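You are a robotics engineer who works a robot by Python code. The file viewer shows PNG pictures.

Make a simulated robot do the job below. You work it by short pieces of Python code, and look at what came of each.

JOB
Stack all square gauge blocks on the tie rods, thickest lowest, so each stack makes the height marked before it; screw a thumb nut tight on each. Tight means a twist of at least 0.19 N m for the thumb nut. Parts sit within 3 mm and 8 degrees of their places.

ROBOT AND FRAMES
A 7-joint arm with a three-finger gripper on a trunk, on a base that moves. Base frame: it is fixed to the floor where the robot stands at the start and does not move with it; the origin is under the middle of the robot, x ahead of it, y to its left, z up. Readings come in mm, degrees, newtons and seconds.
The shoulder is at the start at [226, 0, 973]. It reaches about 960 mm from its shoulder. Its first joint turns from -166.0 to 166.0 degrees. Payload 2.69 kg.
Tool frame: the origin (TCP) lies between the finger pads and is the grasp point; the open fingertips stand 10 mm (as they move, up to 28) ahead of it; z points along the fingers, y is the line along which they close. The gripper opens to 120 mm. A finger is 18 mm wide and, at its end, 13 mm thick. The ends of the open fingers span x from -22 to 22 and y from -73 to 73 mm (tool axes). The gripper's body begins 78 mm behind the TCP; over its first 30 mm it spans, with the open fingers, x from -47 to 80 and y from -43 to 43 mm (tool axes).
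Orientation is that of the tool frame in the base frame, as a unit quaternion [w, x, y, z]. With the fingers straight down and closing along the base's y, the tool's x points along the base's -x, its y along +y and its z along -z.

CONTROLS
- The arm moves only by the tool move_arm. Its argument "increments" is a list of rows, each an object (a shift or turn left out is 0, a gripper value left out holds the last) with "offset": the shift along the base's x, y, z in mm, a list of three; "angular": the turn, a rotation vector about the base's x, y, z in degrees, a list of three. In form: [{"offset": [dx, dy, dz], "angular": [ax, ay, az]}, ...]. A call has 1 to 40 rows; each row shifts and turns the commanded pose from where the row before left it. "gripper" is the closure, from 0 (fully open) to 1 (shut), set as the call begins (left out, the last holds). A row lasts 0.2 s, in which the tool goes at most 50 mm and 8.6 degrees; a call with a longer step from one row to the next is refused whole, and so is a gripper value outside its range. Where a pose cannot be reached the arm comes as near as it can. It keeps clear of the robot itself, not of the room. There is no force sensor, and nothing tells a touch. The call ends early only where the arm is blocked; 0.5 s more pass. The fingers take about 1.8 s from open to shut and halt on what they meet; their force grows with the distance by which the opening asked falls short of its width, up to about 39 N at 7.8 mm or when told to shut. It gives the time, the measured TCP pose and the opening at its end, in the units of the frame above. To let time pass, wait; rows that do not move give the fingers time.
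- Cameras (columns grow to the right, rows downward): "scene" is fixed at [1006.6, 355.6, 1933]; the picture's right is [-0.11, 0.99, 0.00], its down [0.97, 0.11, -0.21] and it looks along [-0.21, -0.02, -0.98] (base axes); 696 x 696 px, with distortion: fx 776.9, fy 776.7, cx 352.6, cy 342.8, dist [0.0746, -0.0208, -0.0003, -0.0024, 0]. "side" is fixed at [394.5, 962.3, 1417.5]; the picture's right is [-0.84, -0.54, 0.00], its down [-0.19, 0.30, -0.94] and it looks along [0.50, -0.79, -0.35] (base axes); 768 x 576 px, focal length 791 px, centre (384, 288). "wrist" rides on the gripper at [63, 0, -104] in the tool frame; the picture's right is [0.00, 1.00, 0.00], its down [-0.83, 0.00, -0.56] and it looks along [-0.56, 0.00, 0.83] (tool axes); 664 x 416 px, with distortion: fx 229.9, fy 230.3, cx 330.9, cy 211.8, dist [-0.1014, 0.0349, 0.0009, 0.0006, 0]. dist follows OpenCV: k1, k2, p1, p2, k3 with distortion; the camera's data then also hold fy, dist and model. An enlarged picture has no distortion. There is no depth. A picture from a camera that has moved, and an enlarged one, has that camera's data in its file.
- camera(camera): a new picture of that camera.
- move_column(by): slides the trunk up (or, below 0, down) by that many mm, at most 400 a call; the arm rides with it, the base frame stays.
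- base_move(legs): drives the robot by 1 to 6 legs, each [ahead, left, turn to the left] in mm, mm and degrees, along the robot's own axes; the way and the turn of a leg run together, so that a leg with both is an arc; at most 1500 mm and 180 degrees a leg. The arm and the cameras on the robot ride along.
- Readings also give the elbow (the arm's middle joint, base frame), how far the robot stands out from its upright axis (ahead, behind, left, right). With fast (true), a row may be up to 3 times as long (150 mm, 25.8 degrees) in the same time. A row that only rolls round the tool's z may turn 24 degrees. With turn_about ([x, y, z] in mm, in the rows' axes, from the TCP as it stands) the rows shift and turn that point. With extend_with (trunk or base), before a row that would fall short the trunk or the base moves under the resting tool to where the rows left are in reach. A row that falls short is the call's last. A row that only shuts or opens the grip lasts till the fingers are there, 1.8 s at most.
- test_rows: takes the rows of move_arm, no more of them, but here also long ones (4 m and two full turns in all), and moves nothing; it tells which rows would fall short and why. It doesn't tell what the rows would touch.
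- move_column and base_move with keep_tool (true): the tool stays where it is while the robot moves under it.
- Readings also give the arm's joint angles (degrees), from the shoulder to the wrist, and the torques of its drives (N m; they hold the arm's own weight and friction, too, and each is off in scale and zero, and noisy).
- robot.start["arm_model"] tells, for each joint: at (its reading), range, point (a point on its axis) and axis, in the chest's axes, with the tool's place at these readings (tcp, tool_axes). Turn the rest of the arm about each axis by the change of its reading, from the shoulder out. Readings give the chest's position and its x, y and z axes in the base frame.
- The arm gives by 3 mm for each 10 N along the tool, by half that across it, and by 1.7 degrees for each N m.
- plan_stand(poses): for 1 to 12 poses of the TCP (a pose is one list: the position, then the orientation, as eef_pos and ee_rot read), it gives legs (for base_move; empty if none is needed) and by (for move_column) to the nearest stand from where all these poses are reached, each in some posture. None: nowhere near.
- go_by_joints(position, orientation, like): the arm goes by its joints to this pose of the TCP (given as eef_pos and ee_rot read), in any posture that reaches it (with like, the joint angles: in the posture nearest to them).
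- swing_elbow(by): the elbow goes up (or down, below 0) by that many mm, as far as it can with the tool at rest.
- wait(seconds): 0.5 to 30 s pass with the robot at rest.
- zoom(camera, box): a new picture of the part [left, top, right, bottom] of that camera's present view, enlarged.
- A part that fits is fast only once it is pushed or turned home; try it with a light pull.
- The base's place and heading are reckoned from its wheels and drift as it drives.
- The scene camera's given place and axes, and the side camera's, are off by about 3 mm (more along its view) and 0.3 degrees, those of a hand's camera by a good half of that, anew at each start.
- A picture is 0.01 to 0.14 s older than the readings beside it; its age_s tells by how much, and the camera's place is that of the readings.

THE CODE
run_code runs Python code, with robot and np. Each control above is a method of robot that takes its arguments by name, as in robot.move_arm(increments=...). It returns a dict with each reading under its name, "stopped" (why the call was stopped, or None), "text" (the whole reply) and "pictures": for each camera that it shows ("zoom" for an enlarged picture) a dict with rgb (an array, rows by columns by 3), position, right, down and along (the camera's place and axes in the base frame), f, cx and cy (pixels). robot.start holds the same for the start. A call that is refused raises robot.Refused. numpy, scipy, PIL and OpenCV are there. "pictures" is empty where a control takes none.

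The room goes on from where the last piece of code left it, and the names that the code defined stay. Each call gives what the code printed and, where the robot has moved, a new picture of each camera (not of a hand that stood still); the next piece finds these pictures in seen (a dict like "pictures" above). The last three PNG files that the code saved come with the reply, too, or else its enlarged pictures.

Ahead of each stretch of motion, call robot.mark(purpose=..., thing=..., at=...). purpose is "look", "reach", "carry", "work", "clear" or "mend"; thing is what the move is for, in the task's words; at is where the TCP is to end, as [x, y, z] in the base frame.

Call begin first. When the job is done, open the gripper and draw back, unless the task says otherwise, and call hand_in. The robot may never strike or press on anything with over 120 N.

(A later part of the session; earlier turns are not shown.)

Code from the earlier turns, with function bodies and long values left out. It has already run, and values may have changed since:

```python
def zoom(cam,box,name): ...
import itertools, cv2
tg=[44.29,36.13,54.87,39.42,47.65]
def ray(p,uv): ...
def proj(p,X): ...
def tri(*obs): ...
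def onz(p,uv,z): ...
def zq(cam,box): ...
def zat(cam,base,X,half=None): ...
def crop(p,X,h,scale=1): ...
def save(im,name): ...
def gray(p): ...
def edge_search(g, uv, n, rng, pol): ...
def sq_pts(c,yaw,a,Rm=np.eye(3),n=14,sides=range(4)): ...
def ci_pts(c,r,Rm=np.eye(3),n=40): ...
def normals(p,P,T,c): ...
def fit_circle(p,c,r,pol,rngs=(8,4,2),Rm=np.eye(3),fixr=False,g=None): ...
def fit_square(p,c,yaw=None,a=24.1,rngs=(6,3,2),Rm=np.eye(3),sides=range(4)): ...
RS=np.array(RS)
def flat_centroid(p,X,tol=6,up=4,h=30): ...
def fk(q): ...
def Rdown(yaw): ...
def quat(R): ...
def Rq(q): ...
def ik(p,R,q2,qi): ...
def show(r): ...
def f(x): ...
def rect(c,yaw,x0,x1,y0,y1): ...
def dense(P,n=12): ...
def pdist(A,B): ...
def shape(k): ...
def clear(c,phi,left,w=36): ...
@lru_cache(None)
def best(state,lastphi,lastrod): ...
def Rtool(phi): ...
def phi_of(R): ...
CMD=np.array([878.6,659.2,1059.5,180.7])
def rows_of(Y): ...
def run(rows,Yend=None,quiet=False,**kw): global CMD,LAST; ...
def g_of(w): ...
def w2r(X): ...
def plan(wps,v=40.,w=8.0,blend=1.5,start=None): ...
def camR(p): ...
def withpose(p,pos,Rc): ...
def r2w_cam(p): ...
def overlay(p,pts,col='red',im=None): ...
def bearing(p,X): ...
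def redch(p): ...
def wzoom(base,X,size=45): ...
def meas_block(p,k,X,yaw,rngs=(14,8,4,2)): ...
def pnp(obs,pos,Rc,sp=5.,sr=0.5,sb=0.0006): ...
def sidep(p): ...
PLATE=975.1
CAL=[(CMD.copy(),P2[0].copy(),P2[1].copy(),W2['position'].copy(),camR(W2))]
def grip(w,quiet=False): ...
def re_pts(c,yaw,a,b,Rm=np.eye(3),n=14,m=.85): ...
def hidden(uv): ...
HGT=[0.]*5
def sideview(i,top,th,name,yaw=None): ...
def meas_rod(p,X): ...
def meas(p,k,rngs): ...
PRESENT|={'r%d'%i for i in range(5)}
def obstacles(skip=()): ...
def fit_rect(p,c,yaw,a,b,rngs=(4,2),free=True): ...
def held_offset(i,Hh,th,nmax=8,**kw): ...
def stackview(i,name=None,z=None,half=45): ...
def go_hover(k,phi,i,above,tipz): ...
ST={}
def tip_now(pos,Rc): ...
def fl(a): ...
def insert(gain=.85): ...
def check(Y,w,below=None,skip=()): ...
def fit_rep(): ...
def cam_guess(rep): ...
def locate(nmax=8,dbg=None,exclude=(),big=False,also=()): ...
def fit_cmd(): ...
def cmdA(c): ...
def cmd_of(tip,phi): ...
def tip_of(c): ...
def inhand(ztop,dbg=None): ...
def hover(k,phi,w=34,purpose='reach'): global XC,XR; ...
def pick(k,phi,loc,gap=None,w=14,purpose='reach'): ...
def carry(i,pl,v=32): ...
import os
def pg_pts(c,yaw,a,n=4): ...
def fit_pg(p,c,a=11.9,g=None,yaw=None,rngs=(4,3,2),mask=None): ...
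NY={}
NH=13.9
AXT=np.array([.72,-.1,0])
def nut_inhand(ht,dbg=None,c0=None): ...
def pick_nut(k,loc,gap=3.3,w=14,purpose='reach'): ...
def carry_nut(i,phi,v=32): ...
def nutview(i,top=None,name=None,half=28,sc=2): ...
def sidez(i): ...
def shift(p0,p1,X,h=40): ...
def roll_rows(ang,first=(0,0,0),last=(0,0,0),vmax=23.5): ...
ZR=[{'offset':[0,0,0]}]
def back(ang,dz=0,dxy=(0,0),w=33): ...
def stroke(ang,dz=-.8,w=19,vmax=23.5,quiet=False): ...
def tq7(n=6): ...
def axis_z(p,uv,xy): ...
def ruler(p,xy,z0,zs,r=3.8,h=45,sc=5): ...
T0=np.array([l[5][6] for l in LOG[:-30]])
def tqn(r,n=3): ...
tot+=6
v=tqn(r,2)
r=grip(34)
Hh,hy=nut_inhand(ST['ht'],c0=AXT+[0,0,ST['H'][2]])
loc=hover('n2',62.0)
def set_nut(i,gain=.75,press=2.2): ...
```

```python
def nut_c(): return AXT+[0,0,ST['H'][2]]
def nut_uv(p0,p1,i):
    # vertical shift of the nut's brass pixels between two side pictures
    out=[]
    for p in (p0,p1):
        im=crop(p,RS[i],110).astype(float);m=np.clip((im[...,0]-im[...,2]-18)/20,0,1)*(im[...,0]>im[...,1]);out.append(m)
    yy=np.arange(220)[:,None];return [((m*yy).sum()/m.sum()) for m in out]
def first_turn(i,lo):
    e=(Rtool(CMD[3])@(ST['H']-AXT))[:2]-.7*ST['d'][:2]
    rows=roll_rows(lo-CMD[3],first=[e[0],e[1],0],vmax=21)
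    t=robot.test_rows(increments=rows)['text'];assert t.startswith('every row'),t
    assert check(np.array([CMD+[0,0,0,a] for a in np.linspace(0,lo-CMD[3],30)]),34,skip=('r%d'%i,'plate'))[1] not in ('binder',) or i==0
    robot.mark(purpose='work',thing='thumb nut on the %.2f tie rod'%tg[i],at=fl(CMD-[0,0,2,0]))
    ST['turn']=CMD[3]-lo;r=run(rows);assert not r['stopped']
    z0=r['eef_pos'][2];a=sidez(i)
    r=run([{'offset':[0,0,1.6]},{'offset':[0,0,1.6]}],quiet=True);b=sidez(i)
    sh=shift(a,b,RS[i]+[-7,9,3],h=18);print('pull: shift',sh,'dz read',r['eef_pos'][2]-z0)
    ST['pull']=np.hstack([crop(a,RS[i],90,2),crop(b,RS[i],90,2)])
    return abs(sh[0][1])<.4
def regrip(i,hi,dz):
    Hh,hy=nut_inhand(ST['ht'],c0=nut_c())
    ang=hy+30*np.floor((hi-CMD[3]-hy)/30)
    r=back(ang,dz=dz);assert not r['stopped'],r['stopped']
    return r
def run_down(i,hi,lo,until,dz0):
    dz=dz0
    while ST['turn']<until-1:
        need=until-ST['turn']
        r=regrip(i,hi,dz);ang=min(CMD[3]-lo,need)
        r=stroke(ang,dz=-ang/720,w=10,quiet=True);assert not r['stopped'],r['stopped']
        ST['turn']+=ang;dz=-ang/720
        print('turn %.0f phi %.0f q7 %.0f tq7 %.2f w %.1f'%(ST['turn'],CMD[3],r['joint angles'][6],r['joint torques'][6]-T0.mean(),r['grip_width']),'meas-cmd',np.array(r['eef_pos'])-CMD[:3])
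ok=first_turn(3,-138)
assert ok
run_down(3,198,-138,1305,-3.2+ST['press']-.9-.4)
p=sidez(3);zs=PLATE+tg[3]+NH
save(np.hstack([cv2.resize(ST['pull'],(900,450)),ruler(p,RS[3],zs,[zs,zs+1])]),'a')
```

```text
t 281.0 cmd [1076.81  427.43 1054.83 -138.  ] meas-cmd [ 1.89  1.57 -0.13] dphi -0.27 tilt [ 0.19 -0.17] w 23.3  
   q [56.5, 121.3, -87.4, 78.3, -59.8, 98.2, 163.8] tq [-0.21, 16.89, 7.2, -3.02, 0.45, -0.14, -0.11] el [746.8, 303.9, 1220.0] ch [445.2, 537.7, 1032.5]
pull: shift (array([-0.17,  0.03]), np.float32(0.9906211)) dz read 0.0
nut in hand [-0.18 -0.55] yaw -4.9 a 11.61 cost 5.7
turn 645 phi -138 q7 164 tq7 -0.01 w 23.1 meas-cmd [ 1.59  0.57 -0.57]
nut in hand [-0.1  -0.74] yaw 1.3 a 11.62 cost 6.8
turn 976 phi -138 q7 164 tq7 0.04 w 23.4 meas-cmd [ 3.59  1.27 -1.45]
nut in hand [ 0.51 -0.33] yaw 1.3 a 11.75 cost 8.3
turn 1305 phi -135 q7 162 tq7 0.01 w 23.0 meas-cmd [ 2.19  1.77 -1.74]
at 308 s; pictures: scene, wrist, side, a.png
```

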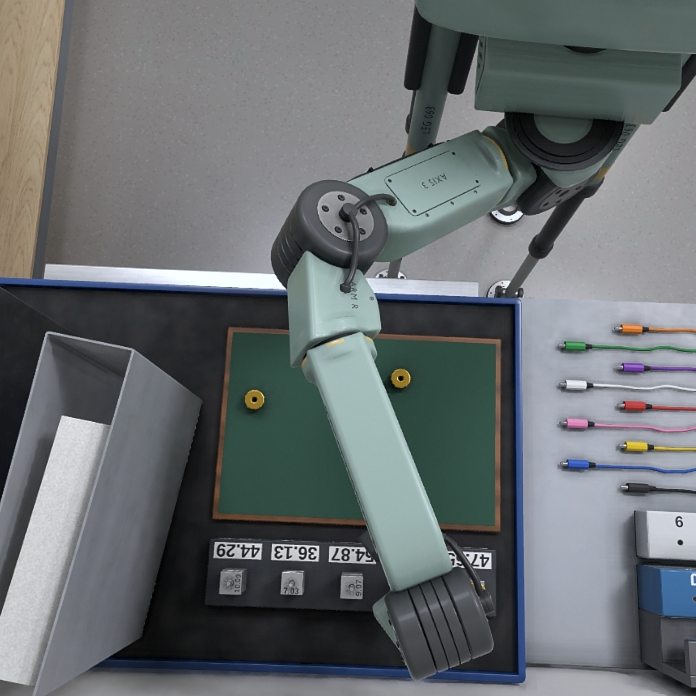

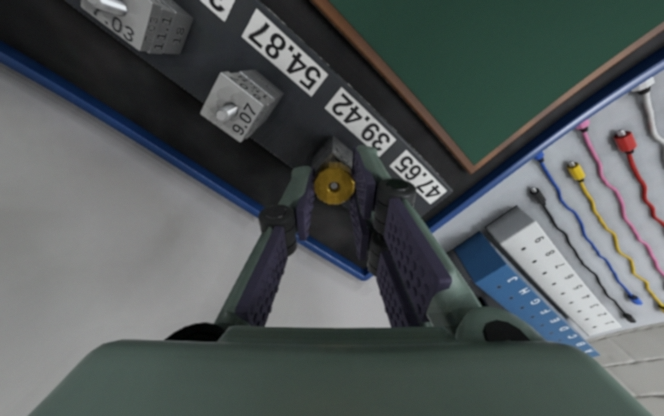

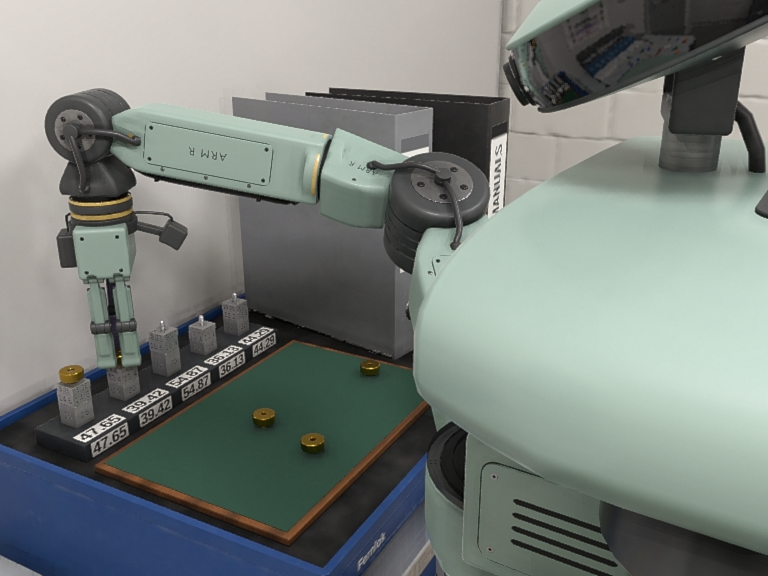

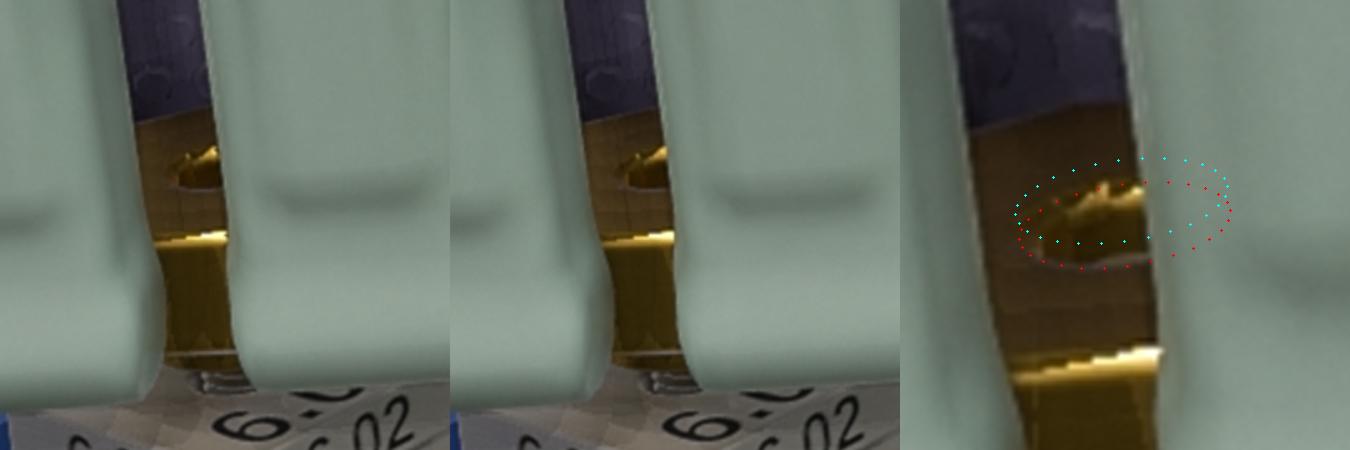

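```python
def tighten(i,hi,lo,quick,dz=-.4,do_regrip=True):
    if do_regrip: regrip(i,hi,dz)
    r=run((ZR if do_regrip else [])+roll_rows(-quick,last=[0,0,-.3],vmax=20),gripper=g_of(10),quiet=True);assert not r['stopped'];ST['turn']+=quick
    Hh,hy=nut_inhand(ST['ht'],c0=nut_c());lag=hy;peak=0
    print('turn %.0f tq %.2f lag %.1f'%(ST['turn'],r['joint torques'][6]-T0.mean(),lag))
    while CMD[3]-21>lo:
        a=21 if lag<4 else 12
        r=run([{'angular':[0,0,-a/3]}]*3,quiet=True);ST['turn']+=a
        Hh,h2=nut_inhand(ST['ht'],c0=nut_c());dl=(h2-hy+5)%30-5;hy=h2;lag+=dl
        tq=r['joint torques'][6]-T0.mean();peak=max(peak,tq)
        print('turn %.0f nut %.0f tq %.2f lag %.1f dphi %.2f w %.1f'%(ST['turn'],ST['turn']-lag,tq,lag,(phi_of(Rq(r['ee_rot']))-CMD[3]+180)%360-180,r['grip_width']),r['stopped'] or '')
        if lag>13 or r['stopped']: break
    return peak,lag
print(tighten(3,198,-138,120))
stackview(3,'a',z=35);
```

```text
nut in hand [ 0.11 -0.38] yaw -0.7 a 11.61 cost 5.6
nut in hand [ 0.24 -0.73] yaw 0.0 a 12.11 cost 6.9
turn 1425 tq -0.01 lag 0.0
nut in hand [ 0.38 -0.7 ] yaw -0.7 a 12.06 cost 7.5
turn 1446 nut 1447 tq 0.11 lag -0.7 dphi 0.05 w 23.2 
nut in hand [ 0.39 -0.62] yaw 8.5 a 12.01 cost 7.7
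turn 1467 nut 1459 tq 0.11 lag 8.5 dphi 0.13 w 23.2 
nut in hand [-0.15 -0.05] yaw -10.4 a 12.01 cost 6.7
turn 1479 nut 1459 tq 0.21 lag 19.6 dphi 0.25 w 23.2 
(np.float64(0.2114285714285714), np.float64(19.622636848896093))
at 318 s; pictures: scene, wrist, side, a.png
```

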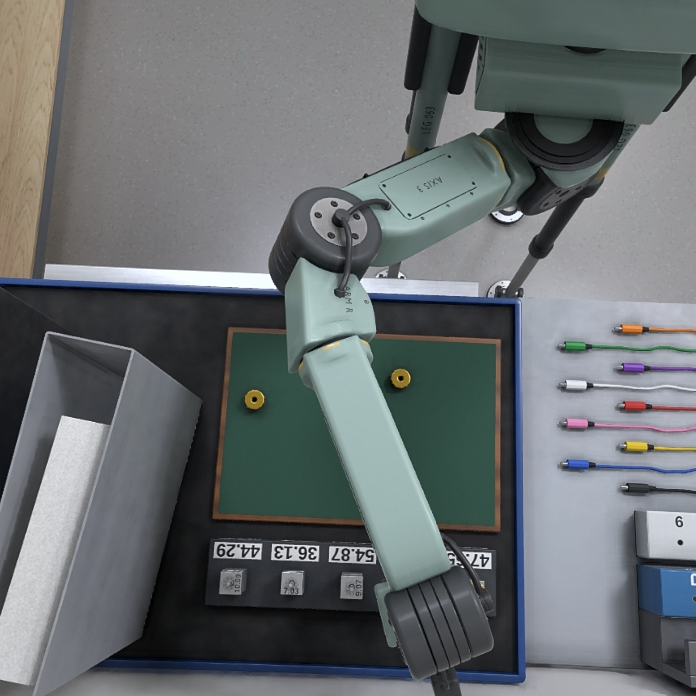

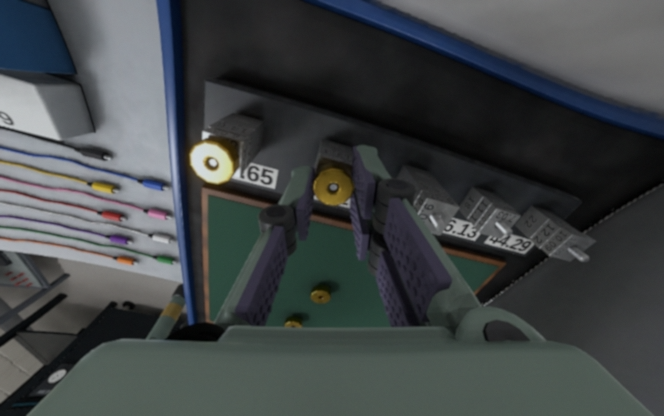

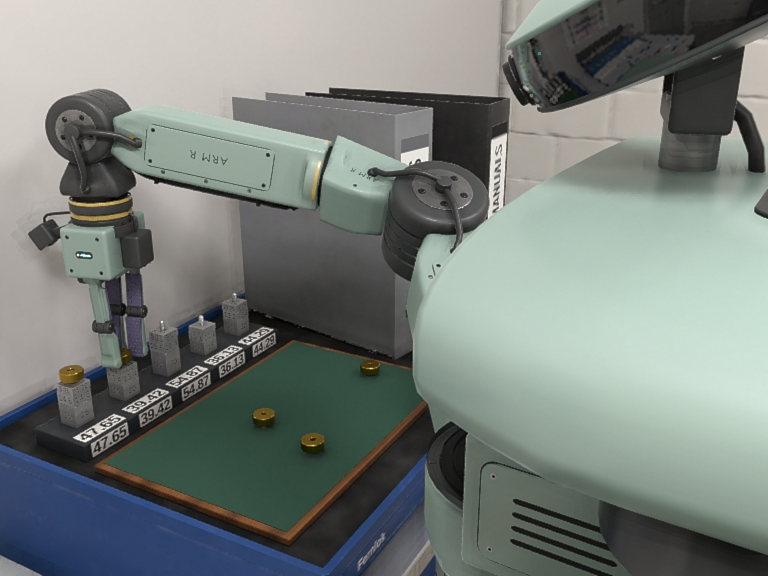

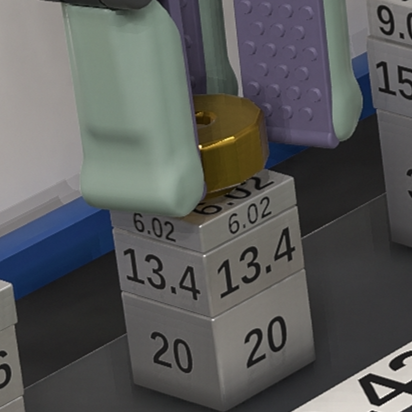

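```python
def nips(steps,goal=.3,nw=1):
    Hh,hy=nut_inhand(ST['ht'],c0=nut_c());moved=0
    for a in steps:
        r=run([{'angular':[0,0,-a/2]}]*2 if a>8 else [{'angular':[0,0,-a]}],quiet=True)
        v=tqn(r,nw);Hh,h2=nut_inhand(ST['ht'],c0=nut_c());dl=(h2-hy+5)%30-5;hy=h2;moved+=a-dl
        print('  step',a,'nut moved %.1f (sum %.1f)'%(a-dl,moved),'tq',v,'dphi %.2f w %.1f'%((phi_of(Rq(r['ee_rot']))-CMD[3]+180)%360-180,r['grip_width']),np.array(r['eef_pos'])-CMD[:3],r['stopped'] or '')
        if v.mean()>goal or r['stopped']: break
    return moved
nips([10,5,5,5,5,5]);nut_inhand(ST['ht'],'h',c0=nut_c());
```

```text
nut in hand [-0.15 -0.05] yaw -10.4 a 12.01 cost 6.6
nut in hand [-0.07  0.1 ] yaw -8.5 a 12.01 cost 6.9
  step 10 nut moved 8.1 (sum 8.1) tq [0.23 0.2 ] dphi 0.18 w 23.2 [ 3.29  1.77 -0.64] 
nut in hand [-0.21  0.12] yaw -7.6 a 12.02 cost 6.6
  step 5 nut moved 4.1 (sum 12.2) tq [0.34 0.27] dphi 0.36 w 23.2 [ 3.49  1.67 -0.64] 
nut in hand [-0.22  0.12] yaw -7.5 a 12.02 cost 6.7
at 320 s; pictures: scene, wrist, side, h.png
```

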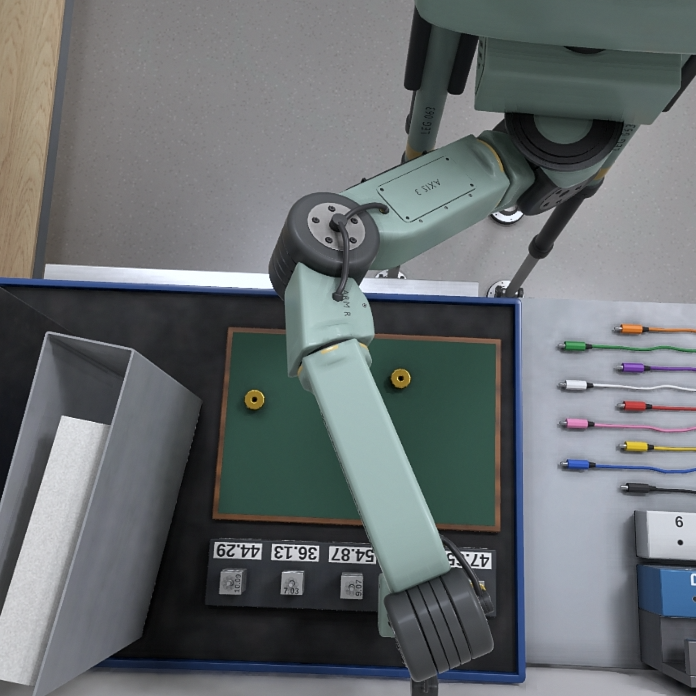

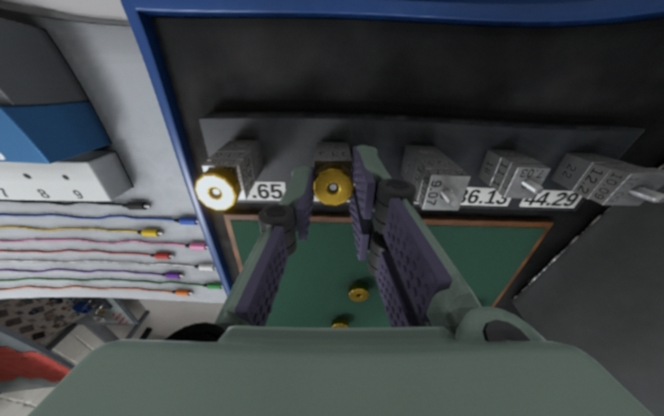

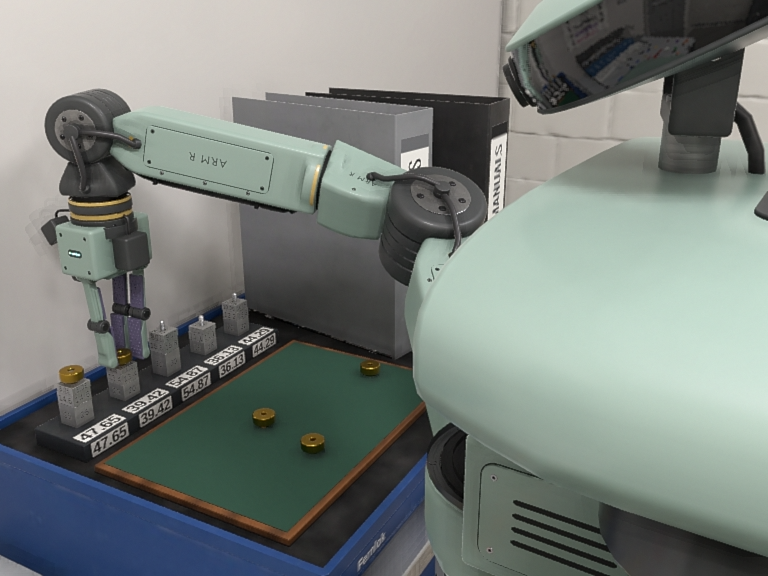

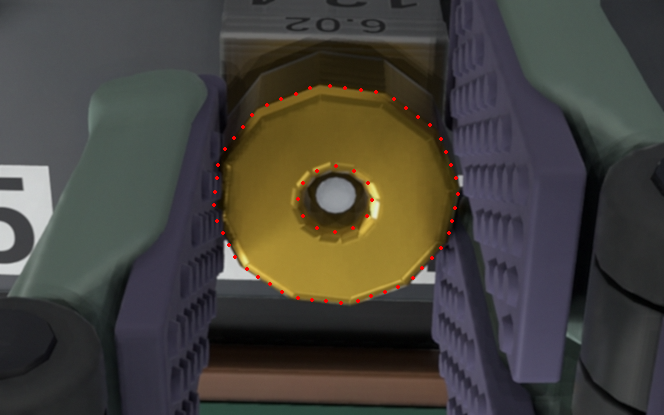

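```python
nips([6],nw=2)
robot.mark(purpose='clear',thing='thumb nut',at=fl(CMD+[0,0,25,0]))
r=grip(34,quiet=True);stackview(3,'a',z=35);print(CMD)
```

```text
nut in hand [-0.21  0.12] yaw -7.3 a 12.03 cost 6.8
nut in hand [-0.26  0.16] yaw -6.3 a 12.06 cost 6.3
  step 6 nut moved 5.0 (sum 5.0) tq [0.32 0.27 0.14] dphi 0.51 w 23.2 [ 3.39  1.57 -0.64] 
[1076.81  427.43 1052.54   -0.97]
at 322 s; pictures: scene, wrist, side, a.png
```

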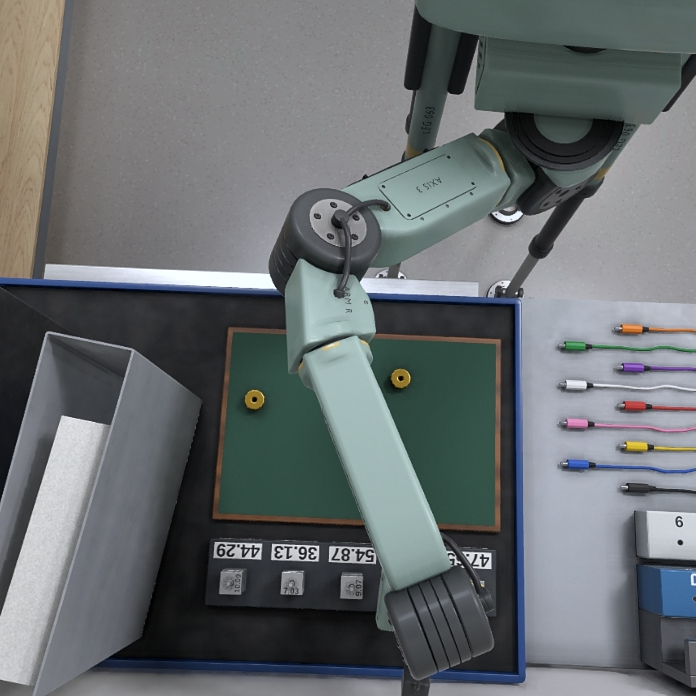

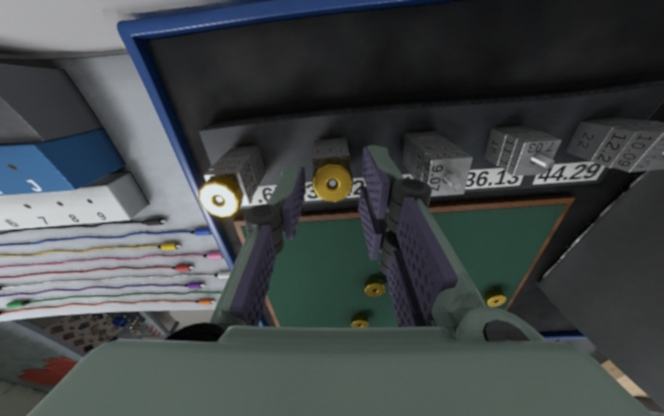

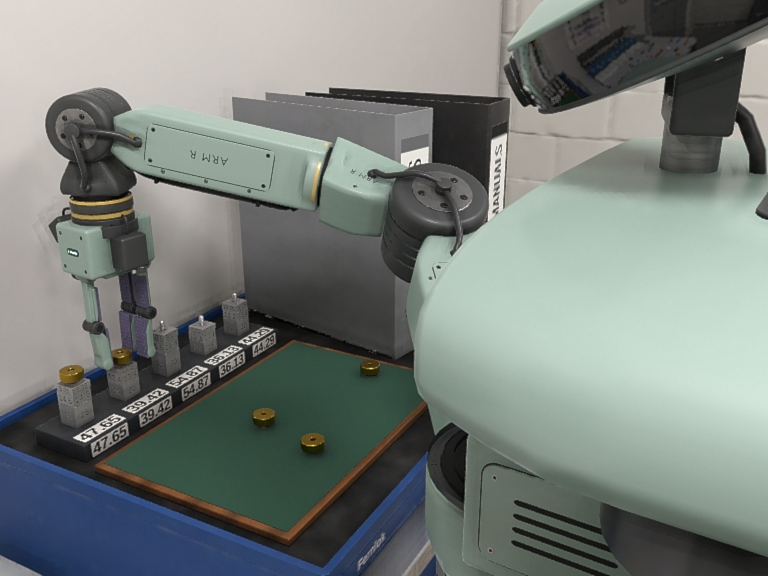

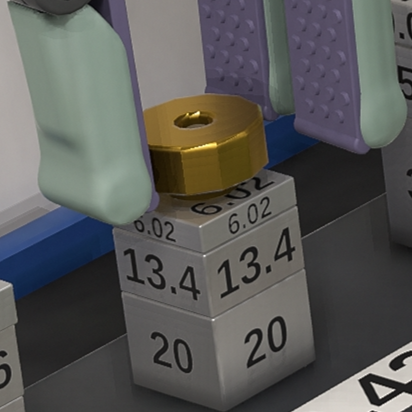

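```python
HGT[3]=tg[3]+NH;PRESENT.discard('r3');ST['i']=3
# keep only free-air calibrations, and follow the recent drift of the commanded pose
CAL[:]=[c for c in CAL if not (np.linalg.norm(c[0][:2]-[1076.3,426.6])<2 and c[0][2]<1058 and c[0][3]>170)]
def fit_cmd():
    A=[];b=[]
    for c,p,R,rp,rR in CAL: A.append(cmdA(c));b.append(tip_now(p,R)[0]-c[:3])
    A=np.vstack(A);b=np.concatenate(b);x=np.linalg.solve(A.T@A+np.diag([0,0,0,.3,.3,.5,.5,.5,.5]),A.T@b)
    res=(b-A@x).reshape(-1,3);x[:3]+=.8*res[-3:].mean(0)
    return x,res
loc=hover('n1',86.9)
pick_nut('n1',loc,w=10)
d=carry_nut(2,178)
set_nut(2)
nutview(2,ST['top'],'a');os.remove('h.png')
```

```text
hover n1 16 (9.1, 's3', 0) (9.1, 'n1', 1)
t 325.9 cmd [ 833.93  394.1  1020.02   86.9 ] meas-cmd [ 2.57  1.2  -1.02] dphi -0.06 tilt [-0.25 -0.07] w 34.6  
   q [94.1, 105.9, -59.2, 125.2, -58.3, 104.3, -46.6] tq [0.3, 12.44, 7.02, -3.91, 0.03, -0.03, -0.01] el [554.0, 194.5, 1147.1] ch [443.3, 537.2, 1031.9]
loc: tip-cmd [  8.95   3.48 -35.57] rot [-0.04  0.25 -0.15] | vs prior [-0.93 -0.02  1.02] n 5 worst 0.8
loc: tip-cmd [  8.14   3.99 -35.74] rot [ 0.07 -0.12 -0.2 ] | vs prior [ 0.44  0.32 -0.36] n 2 worst 0.4
nut in hand [ 0.05 -0.71] yaw 1.6 a 11.73 cost 7.1
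picked n1 w 23.8 gap 3.13
carry 20 (39.8, 'n3', 1) (34.0, 'n3', 2) (16.4, 'r2', 13)
t 332.2 cmd [1081.39  359.22 1082.34  178.  ] meas-cmd [ 1.51  0.58 -2.24] dphi -0.06 tilt [-0.   -0.23] w 23.8  
   q [56.2, 110.5, -72.8, 69.1, -75.9, 112.6, -158.5] tq [1.32, 19.73, 7.77, -1.93, -0.01, -0.13, -0.19] el [760.0, 283.0, 1170.4] ch [443.8, 537.9, 1033.8]
["joints allow a turn about the tool's z of: [330.0, -10.0]"]
nut in hand [ 0.06 -0.73] yaw 1.8 a 11.78 cost 8.6
loc: tip-cmd [  8.27   3.44 -35.56] rot [-0.19  0.01 -0.03] | vs prior [ 0.8   1.19 -1.  ] n 7 worst 0.8
hole bottom - rod tip [-0.63 -0.5   1.68]
nut in hand [ 0.08 -0.76] yaw 3.0 a 11.77 cost 9.2
loc: tip-cmd [  8.61   3.83 -34.99] rot [-0.23  0.05 -0.06] | vs prior [-0.59  0.28 -0.56] n 7 worst 0.7
hole bottom - rod tip [ 0.16  0.29 -3.93]
t 334.6 cmd [1081.87  359.59 1069.59  178.  ] meas-cmd [1.93 0.81 1.11] dphi -0.18 tilt [ 0.11 -0.23] w 23.8  
   q [56.6, 109.7, -73.1, 70.3, -76.2, 111.8, -157.9] tq [1.01, 16.59, 6.29, -0.88, 0.17, -0.08, -0.12] el [759.8, 279.8, 1163.8] ch [443.5, 538.0, 1033.9]
nut in hand [ 0.05 -0.65] yaw -1.4 a 11.55 cost 6.2
loc: tip-cmd [  8.44   3.46 -32.16] rot [-0.27 -0.07 -0.1 ] | vs prior [ 0.15 -0.25 -0.15] n 7 worst 0.6
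hole bottom - rod tip [ 0.02 -0.2  -7.67]
press 2.8286910598264967
at 335 s; pictures: scene, wrist, side, a.png
```

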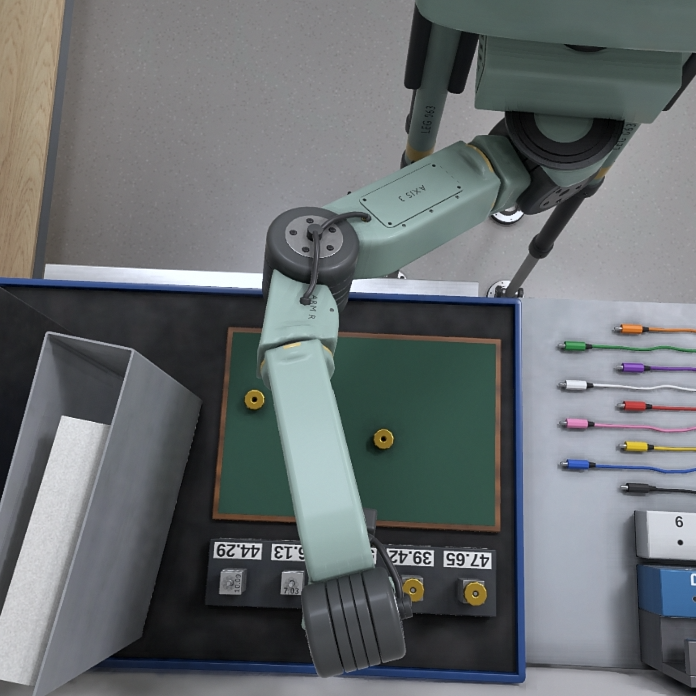

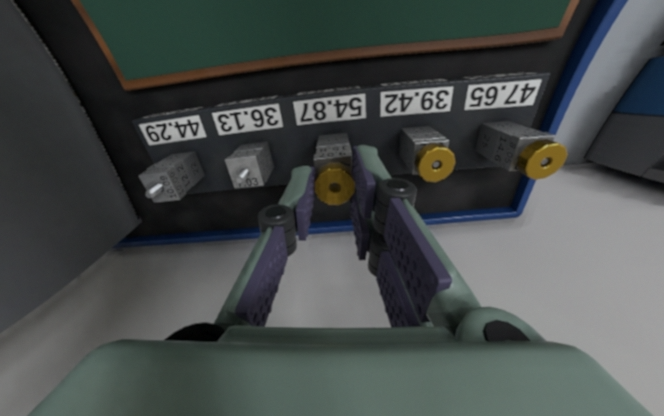

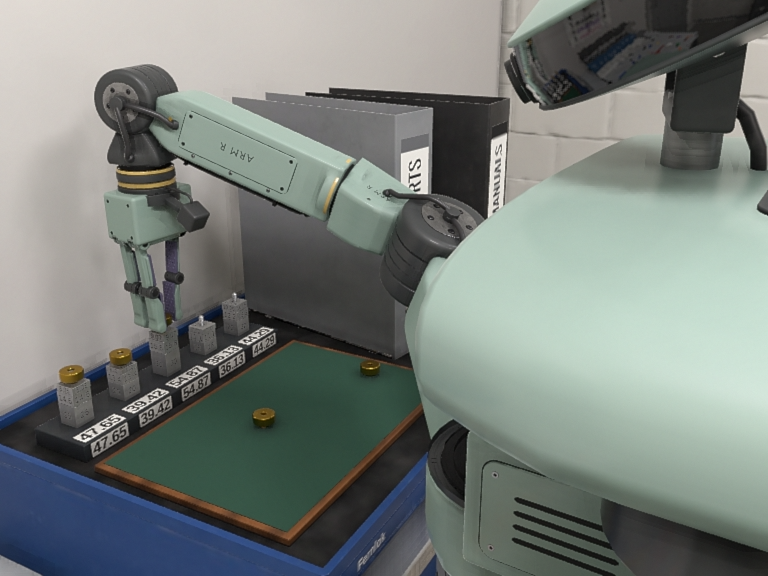

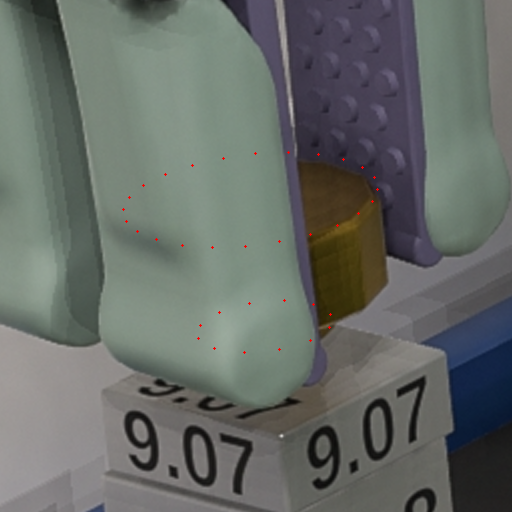

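```python
import io,contextlib
def quiet_nut():
    with contextlib.redirect_stdout(io.StringIO()): return nut_inhand(ST['ht'],c0=nut_c())
def regrip(i,hi,dz):
    Hh,hy=quiet_nut()
    ang=hy+30*np.floor((hi-CMD[3]-hy)/30)
    r=back(ang,dz=dz);assert not r['stopped'],r['stopped']
    return r
def finish(i,hi,lo,to=1470,dz=-.4):
    regrip(i,hi,dz);A=to-ST['turn'];assert CMD[3]-A>lo+40
    nq=int(np.ceil((A-8-42)/22))
    rows=ZR+[{'angular':[0,0,-8.],'offset':[0,0,-.3]}]+[{'angular':[0,0,-(A-8-42)/nq]}]*nq+[{'angular':[0,0,-a]} for a in (12.,9.,7.,7.,7.)]
    r=run(rows,gripper=g_of(10),quiet=True);assert not r['stopped'];ST['turn']=to
    Hh,hy=quiet_nut();print('turn',to,'tq %.2f lag %.1f'%(r['joint torques'][6]-T0.mean(),hy),Hh[:2])
    return more(lo,hy,r['joint torques'][6]-T0.mean())
def more(lo,hy,last):
    hits=int(last>.28)
    while CMD[3]-8>lo and hits<2:
        a=8. if last<.22 else 5.
        r=run([{'angular':[0,0,-a]}],quiet=True);ST['turn']+=a
        last=r['joint torques'][6]-T0.mean();Hh,h2=quiet_nut();dl=(h2-hy+5)%30-5;hy=h2
        print('  turn %.0f nut moved %.1f tq %.2f dphi %.2f w %.1f'%(ST['turn'],a-dl,last,(phi_of(Rq(r['ee_rot']))-CMD[3]+180)%360-180,r['grip_width']),'yaw %.1f'%hy,Hh[:2],r['stopped'] or '')
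        hits+=last>.28
        if r['stopped'] or ST['turn']>1545: break
    return hits
ok=first_turn(2,-147)
assert ok
run_down(2,187,-148,1310,-3.2+ST['press']-.9-.4)
p=sidez(2);zs=PLATE+tg[2]+NH
hits=finish(2,187,-148);print('hits',hits)
save(np.hstack([ruler(p,RS[2],zs,[zs,zs+1]),cv2.resize(stackview(2,z=40),(450,450))]),'a')
```

```text
t 338.4 cmd [1082.54  360.46 1069.59 -147.  ] meas-cmd [ 0.66  0.54 -0.09] dphi -0.23 tilt [ 0.32 -0.27] w 23.8  
   q [58.6, 121.2, -88.8, 70.4, -60.9, 100.8, 162.8] tq [-1.39, 17.23, 7.25, -3.06, 0.53, -0.22, -0.13] el [739.4, 296.5, 1217.2] ch [445.5, 536.5, 1032.9]
pull: shift (array([-0.19,  0.02]), np.float32(0.9958304)) dz read 0.0
turn 655 phi -148 q7 164 tq7 -0.02 w 22.9 meas-cmd [ 2.06  0.14 -1.66]
turn 985 phi -148 q7 164 tq7 -0.01 w 23.3 meas-cmd [ 2.26  0.64 -3.14]
turn 1310 phi -142 q7 158 tq7 0.01 w 23.1 meas-cmd [ 1.86  0.84 -0.83]
turn 1470 tq 0.24 lag 5.8 [-0.18 -0.03]
  turn 1475 nut moved 3.6 tq 0.20 dphi 0.23 w 23.1 yaw 7.2 [-0.17 -0.06] 
  turn 1483 nut moved 6.3 tq 0.24 dphi 0.18 w 23.1 yaw 8.9 [-0.4  -0.12] 
  turn 1488 nut moved 3.8 tq 0.38 dphi 0.67 w 23.7 yaw 10.2 [-0.31 -0.14] 
  turn 1493 nut moved 0.1 tq 0.09 dphi -0.16 w 23.1 yaw -14.9 [1.07 0.31] 
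  turn 1501 nut moved 0.3 tq 0.07 dphi 0.17 w 23.1 yaw -7.2 [1.35 0.61] 
  turn 1509 nut moved 0.5 tq 0.14 dphi 0.37 w 23.1 yaw 0.4 [1.06 0.7 ] 
  turn 1517 nut moved -0.5 tq 0.19 dphi 0.24 w 23.1 yaw 8.8 [0.9  0.62] 
  turn 1525 nut moved 0.7 tq 0.13 dphi 0.40 w 23.1 yaw -13.9 [0.39 0.22] 
  turn 1533 nut moved -0.5 tq 0.31 dphi 0.70 w 23.1 yaw -5.3 [ 0.04 -0.04] 
hits 2
at 378 s; pictures: scene, wrist, side, a.png
```

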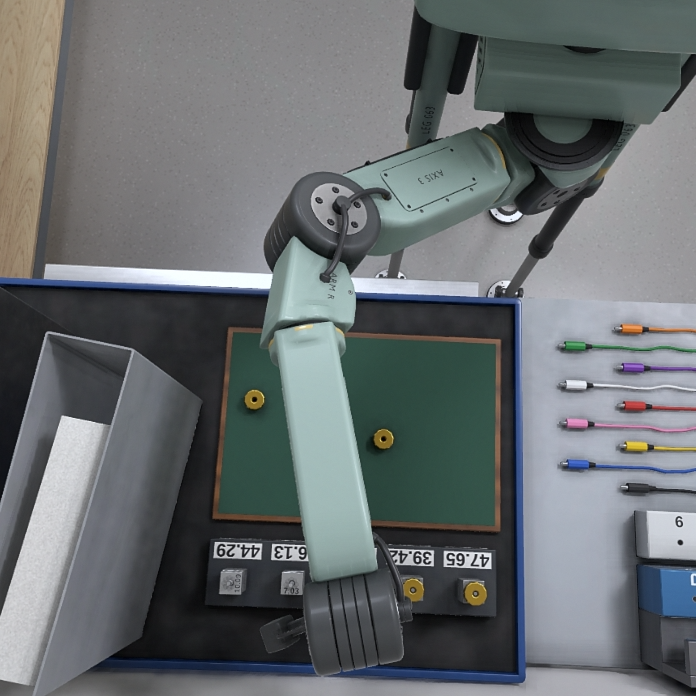

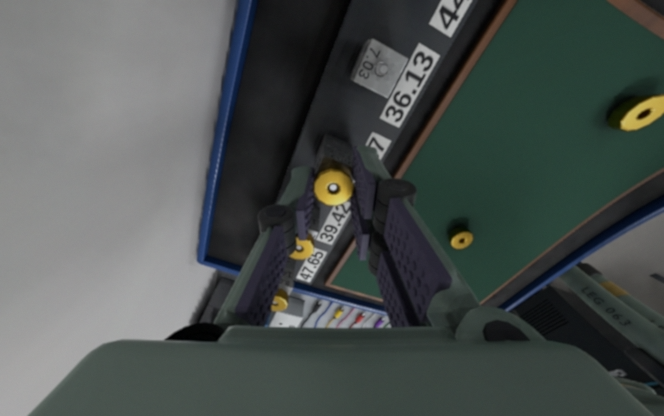

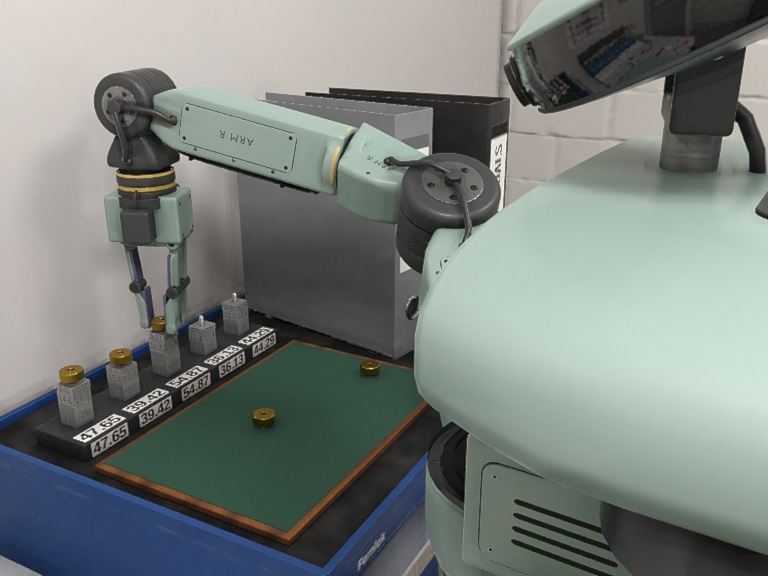

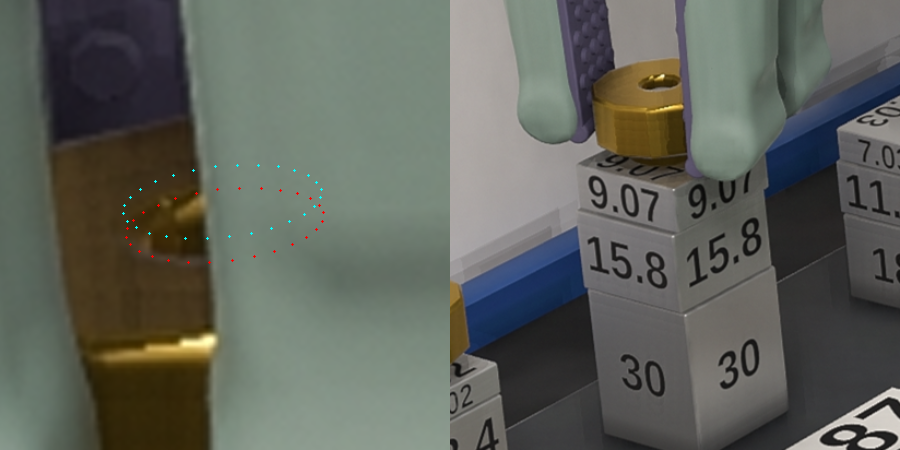

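```python
def release(i):
    robot.mark(purpose='clear',thing='thumb nut',at=fl(CMD+[0,0,25,0]))
    r=grip(34,quiet=True);HGT[i]=tg[i]+NH;PRESENT.discard('r%d'%i);ST['i']=i
release(2)
CAL.pop()
loc=hover('n3',61.2)
pick_nut('n3',loc,w=10)
d=carry_nut(1,168)
set_nut(1)
nutview(1,ST['top'],'a');os.remove('h.png')
```

```text
hover n3 21 (11.0, 's2', 0) (9.1, 'n3', 1)
t 383.5 cmd [ 911.47  380.98 1020.45   61.2 ] meas-cmd [ 0.73  1.82 -2.15] dphi -0.27 tilt [ 0.02 -0.26] w 34.1  
   q [85.3, 109.2, -67.2, 113.0, -63.1, 102.1, -25.8] tq [0.64, 14.04, 8.33, -3.91, 0.0, 0.0, -0.15] el [607.5, 209.0, 1165.4] ch [444.6, 537.4, 1031.9]
loc: tip-cmd [  6.93   3.62 -35.7 ] rot [-0.16 -0.31 -0.26] | vs prior [0.11 0.8  0.18] n 4 worst 0.4
loc: tip-cmd [  8.74   3.24 -34.87] rot [-0.27 -0.21 -0.26] | vs prior [0. 0. 0.] n 0 worst None
nut in hand [-0.16 -0.66] yaw -1.8 a 12.11 cost 5.3
picked n3 w 23.8 gap 4.13
carry 22 (76.8, 's3', 0) (23.3, 's2', 15) (16.5, 'r1', 15)
t 390.0 cmd [1086.16  291.96 1065.12  168.  ] meas-cmd [ 1.44  1.04 -0.42] dphi -0.40 tilt [-0.11  0.01] w 23.8  
   q [58.3, 110.4, -76.7, 61.9, -77.2, 110.8, -158.6] tq [0.85, 20.95, 8.07, -1.28, 0.01, -0.13, -0.02] el [754.9, 271.2, 1165.6] ch [444.6, 537.3, 1031.6]
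["joints allow a turn about the tool's z of: [330.0, -10.0]"]
nut in hand [-0.45 -0.79] yaw 1.6 a 11.83 cost 7.3
loc: tip-cmd [  7.81   3.11 -34.24] rot [ 0.06 -0.01 -0.44] | vs prior [ 1.31 -0.46 -0.37] n 5 worst 0.4
hole bottom - rod tip [-0.64 -0.32  3.51]
nut in hand [-0.5  -0.78] yaw -0.2 a 11.78 cost 6.3
loc: tip-cmd [  8.97   2.84 -34.5 ] rot [ 0.06  0.14 -0.46] | vs prior [-0.49 -0.47  0.12] n 5 worst 0.6
hole bottom - rod tip [ 1.04 -0.37 -4.76]
t 392.2 cmd [1086.64  292.2  1051.37  168.  ] meas-cmd [2.06 2.6  0.93] dphi -0.40 tilt [0.01 0.11] w 23.8  
   q [58.9, 109.3, -77.0, 63.5, -77.6, 109.7, -157.9] tq [0.89, 19.29, 6.87, -1.85, -0.04, 0.19, -0.2] el [752.9, 268.5, 1157.1] ch [444.5, 537.4, 1031.7]
nut in hand [-0.49 -0.72] yaw -2.0 a 11.67 cost 6.9
loc: tip-cmd [  8.44   2.96 -32.81] rot [ 0.1  -0.12 -0.44] | vs prior [ 0.47 -0.15 -0.2 ] n 5 worst 0.6
hole bottom - rod tip [ 0.5 -0.3 -8.8]
press 1.6961982430170792
at 392 s; pictures: scene, wrist, side, a.png
```

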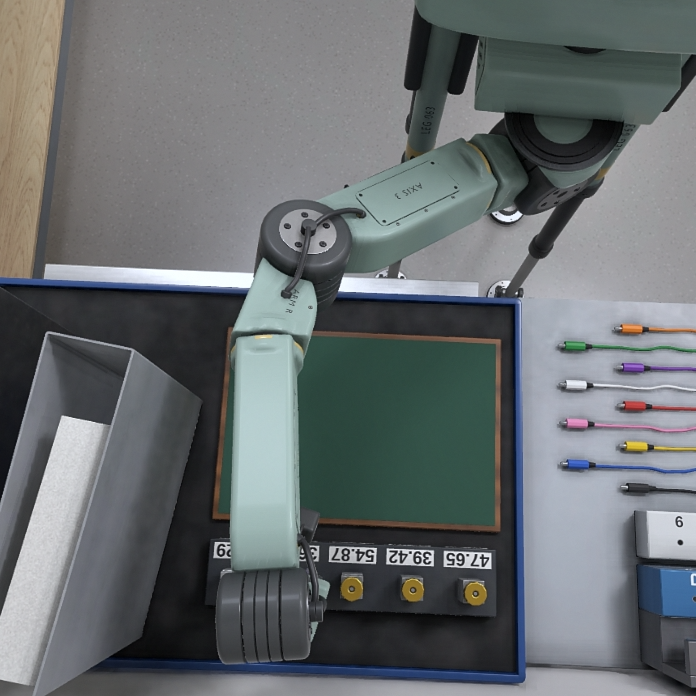

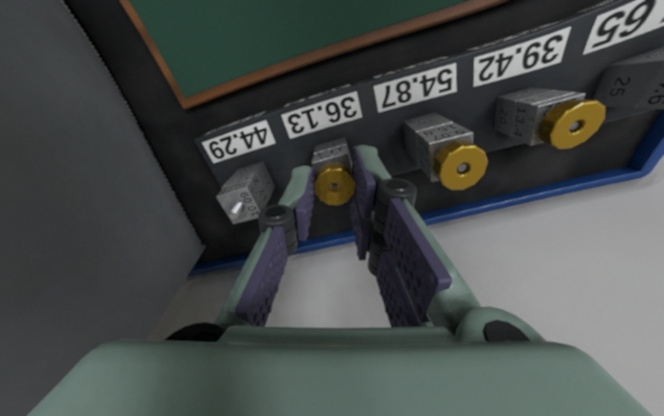

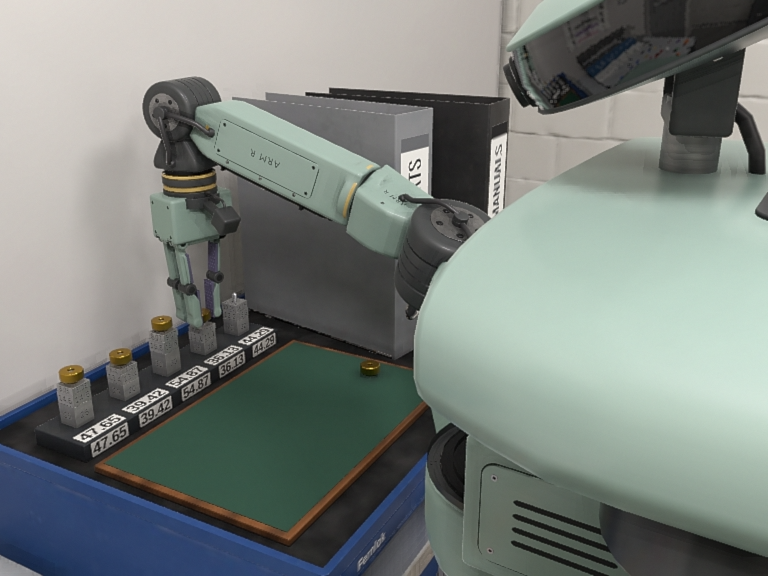

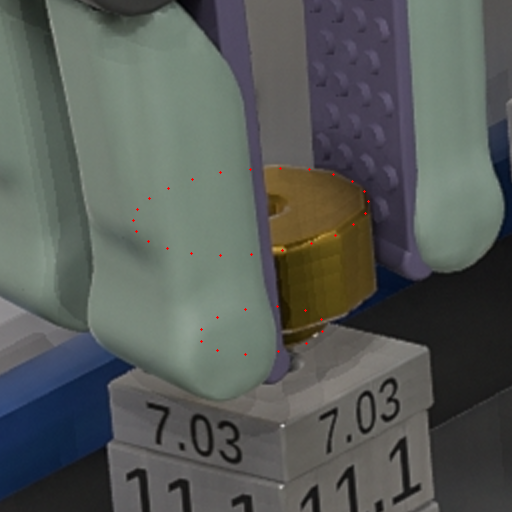

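```python
def more(lo,hy,last):
    score=(last>.27)+(last>.33)
    while CMD[3]-8>lo and score<2:
        a=8. if last<.2 else 5.
        r=run([{'angular':[0,0,-a]}],quiet=True);ST['turn']+=a
        last=r['joint torques'][6]-T0.mean();Hh,h2=quiet_nut();dl=(h2-hy+5)%30-5;hy=h2
        print('  turn %.0f nut moved %.1f tq %.2f dphi %.2f w %.1f'%(ST['turn'],a-dl,last,(phi_of(Rq(r['ee_rot']))-CMD[3]+180)%360-180,r['grip_width']),'yaw %.1f'%hy,Hh[:2],r['stopped'] or '')
        score+=int(last>.27)+int(last>.33)
        if r['stopped'] or ST['turn']>1545: break
    return score
ok=first_turn(1,-157)
assert ok
run_down(1,177,-158,1310,-3.2+ST['press']-.9-.4)
p=sidez(1);zs=PLATE+tg[1]+NH
hits=finish(1,177,-158,to=1476);print('score',hits)
save(np.hstack([ruler(p,RS[1],zs,[zs,zs+1]),cv2.resize(stackview(1,z=35),(450,450))]),'a')
```

```text
t 396.0 cmd [1087.64  292.97 1051.37 -157.  ] meas-cmd [2.46 0.03 0.33] dphi -0.16 tilt [ 0.18 -0.31] w 23.8  
   q [59.8, 120.7, -95.2, 63.8, -60.3, 98.9, 162.8] tq [-0.43, 19.17, 7.11, -2.98, 0.58, 0.06, -0.15] el [734.6, 291.3, 1215.1] ch [444.5, 537.2, 1031.6]
pull: shift (array([-0.28,  0.11]), np.float32(0.9879593)) dz read 0.0
turn 658 phi -158 q7 164 tq7 0.05 w 23.2 meas-cmd [ 0.76  1.03 -0.8 ]
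turn 982 phi -158 q7 164 tq7 0.00 w 23.2 meas-cmd [ 3.16  0.53 -0.99]
turn 1309 phi -158 q7 165 tq7 0.02 w 23.0 meas-cmd [ 1.06  0.43 -1.08]
turn 1310 phi 172 q7 -162 tq7 0.03 w 22.9 meas-cmd [-0.14  0.03  0.87]
turn 1476 tq 0.09 lag -8.4 [-0.24  0.69]
  turn 1484 nut moved 0.4 tq 0.09 dphi 0.41 w 23.2 yaw -0.7 [-0.47  0.5 ] 
  turn 1492 nut moved 1.2 tq 0.20 dphi 0.38 w 23.2 yaw 6.0 [-0.8   0.04] 
  turn 1497 nut moved 4.3 tq 0.29 dphi 0.31 w 23.2 yaw 6.7 [-0.81 -0.  ] 
  turn 1502 nut moved 3.7 tq 0.30 dphi 0.44 w 23.2 yaw 8.0 [-0.86 -0.08] 
score 2
at 436 s; pictures: scene, wrist, side, a.png
```

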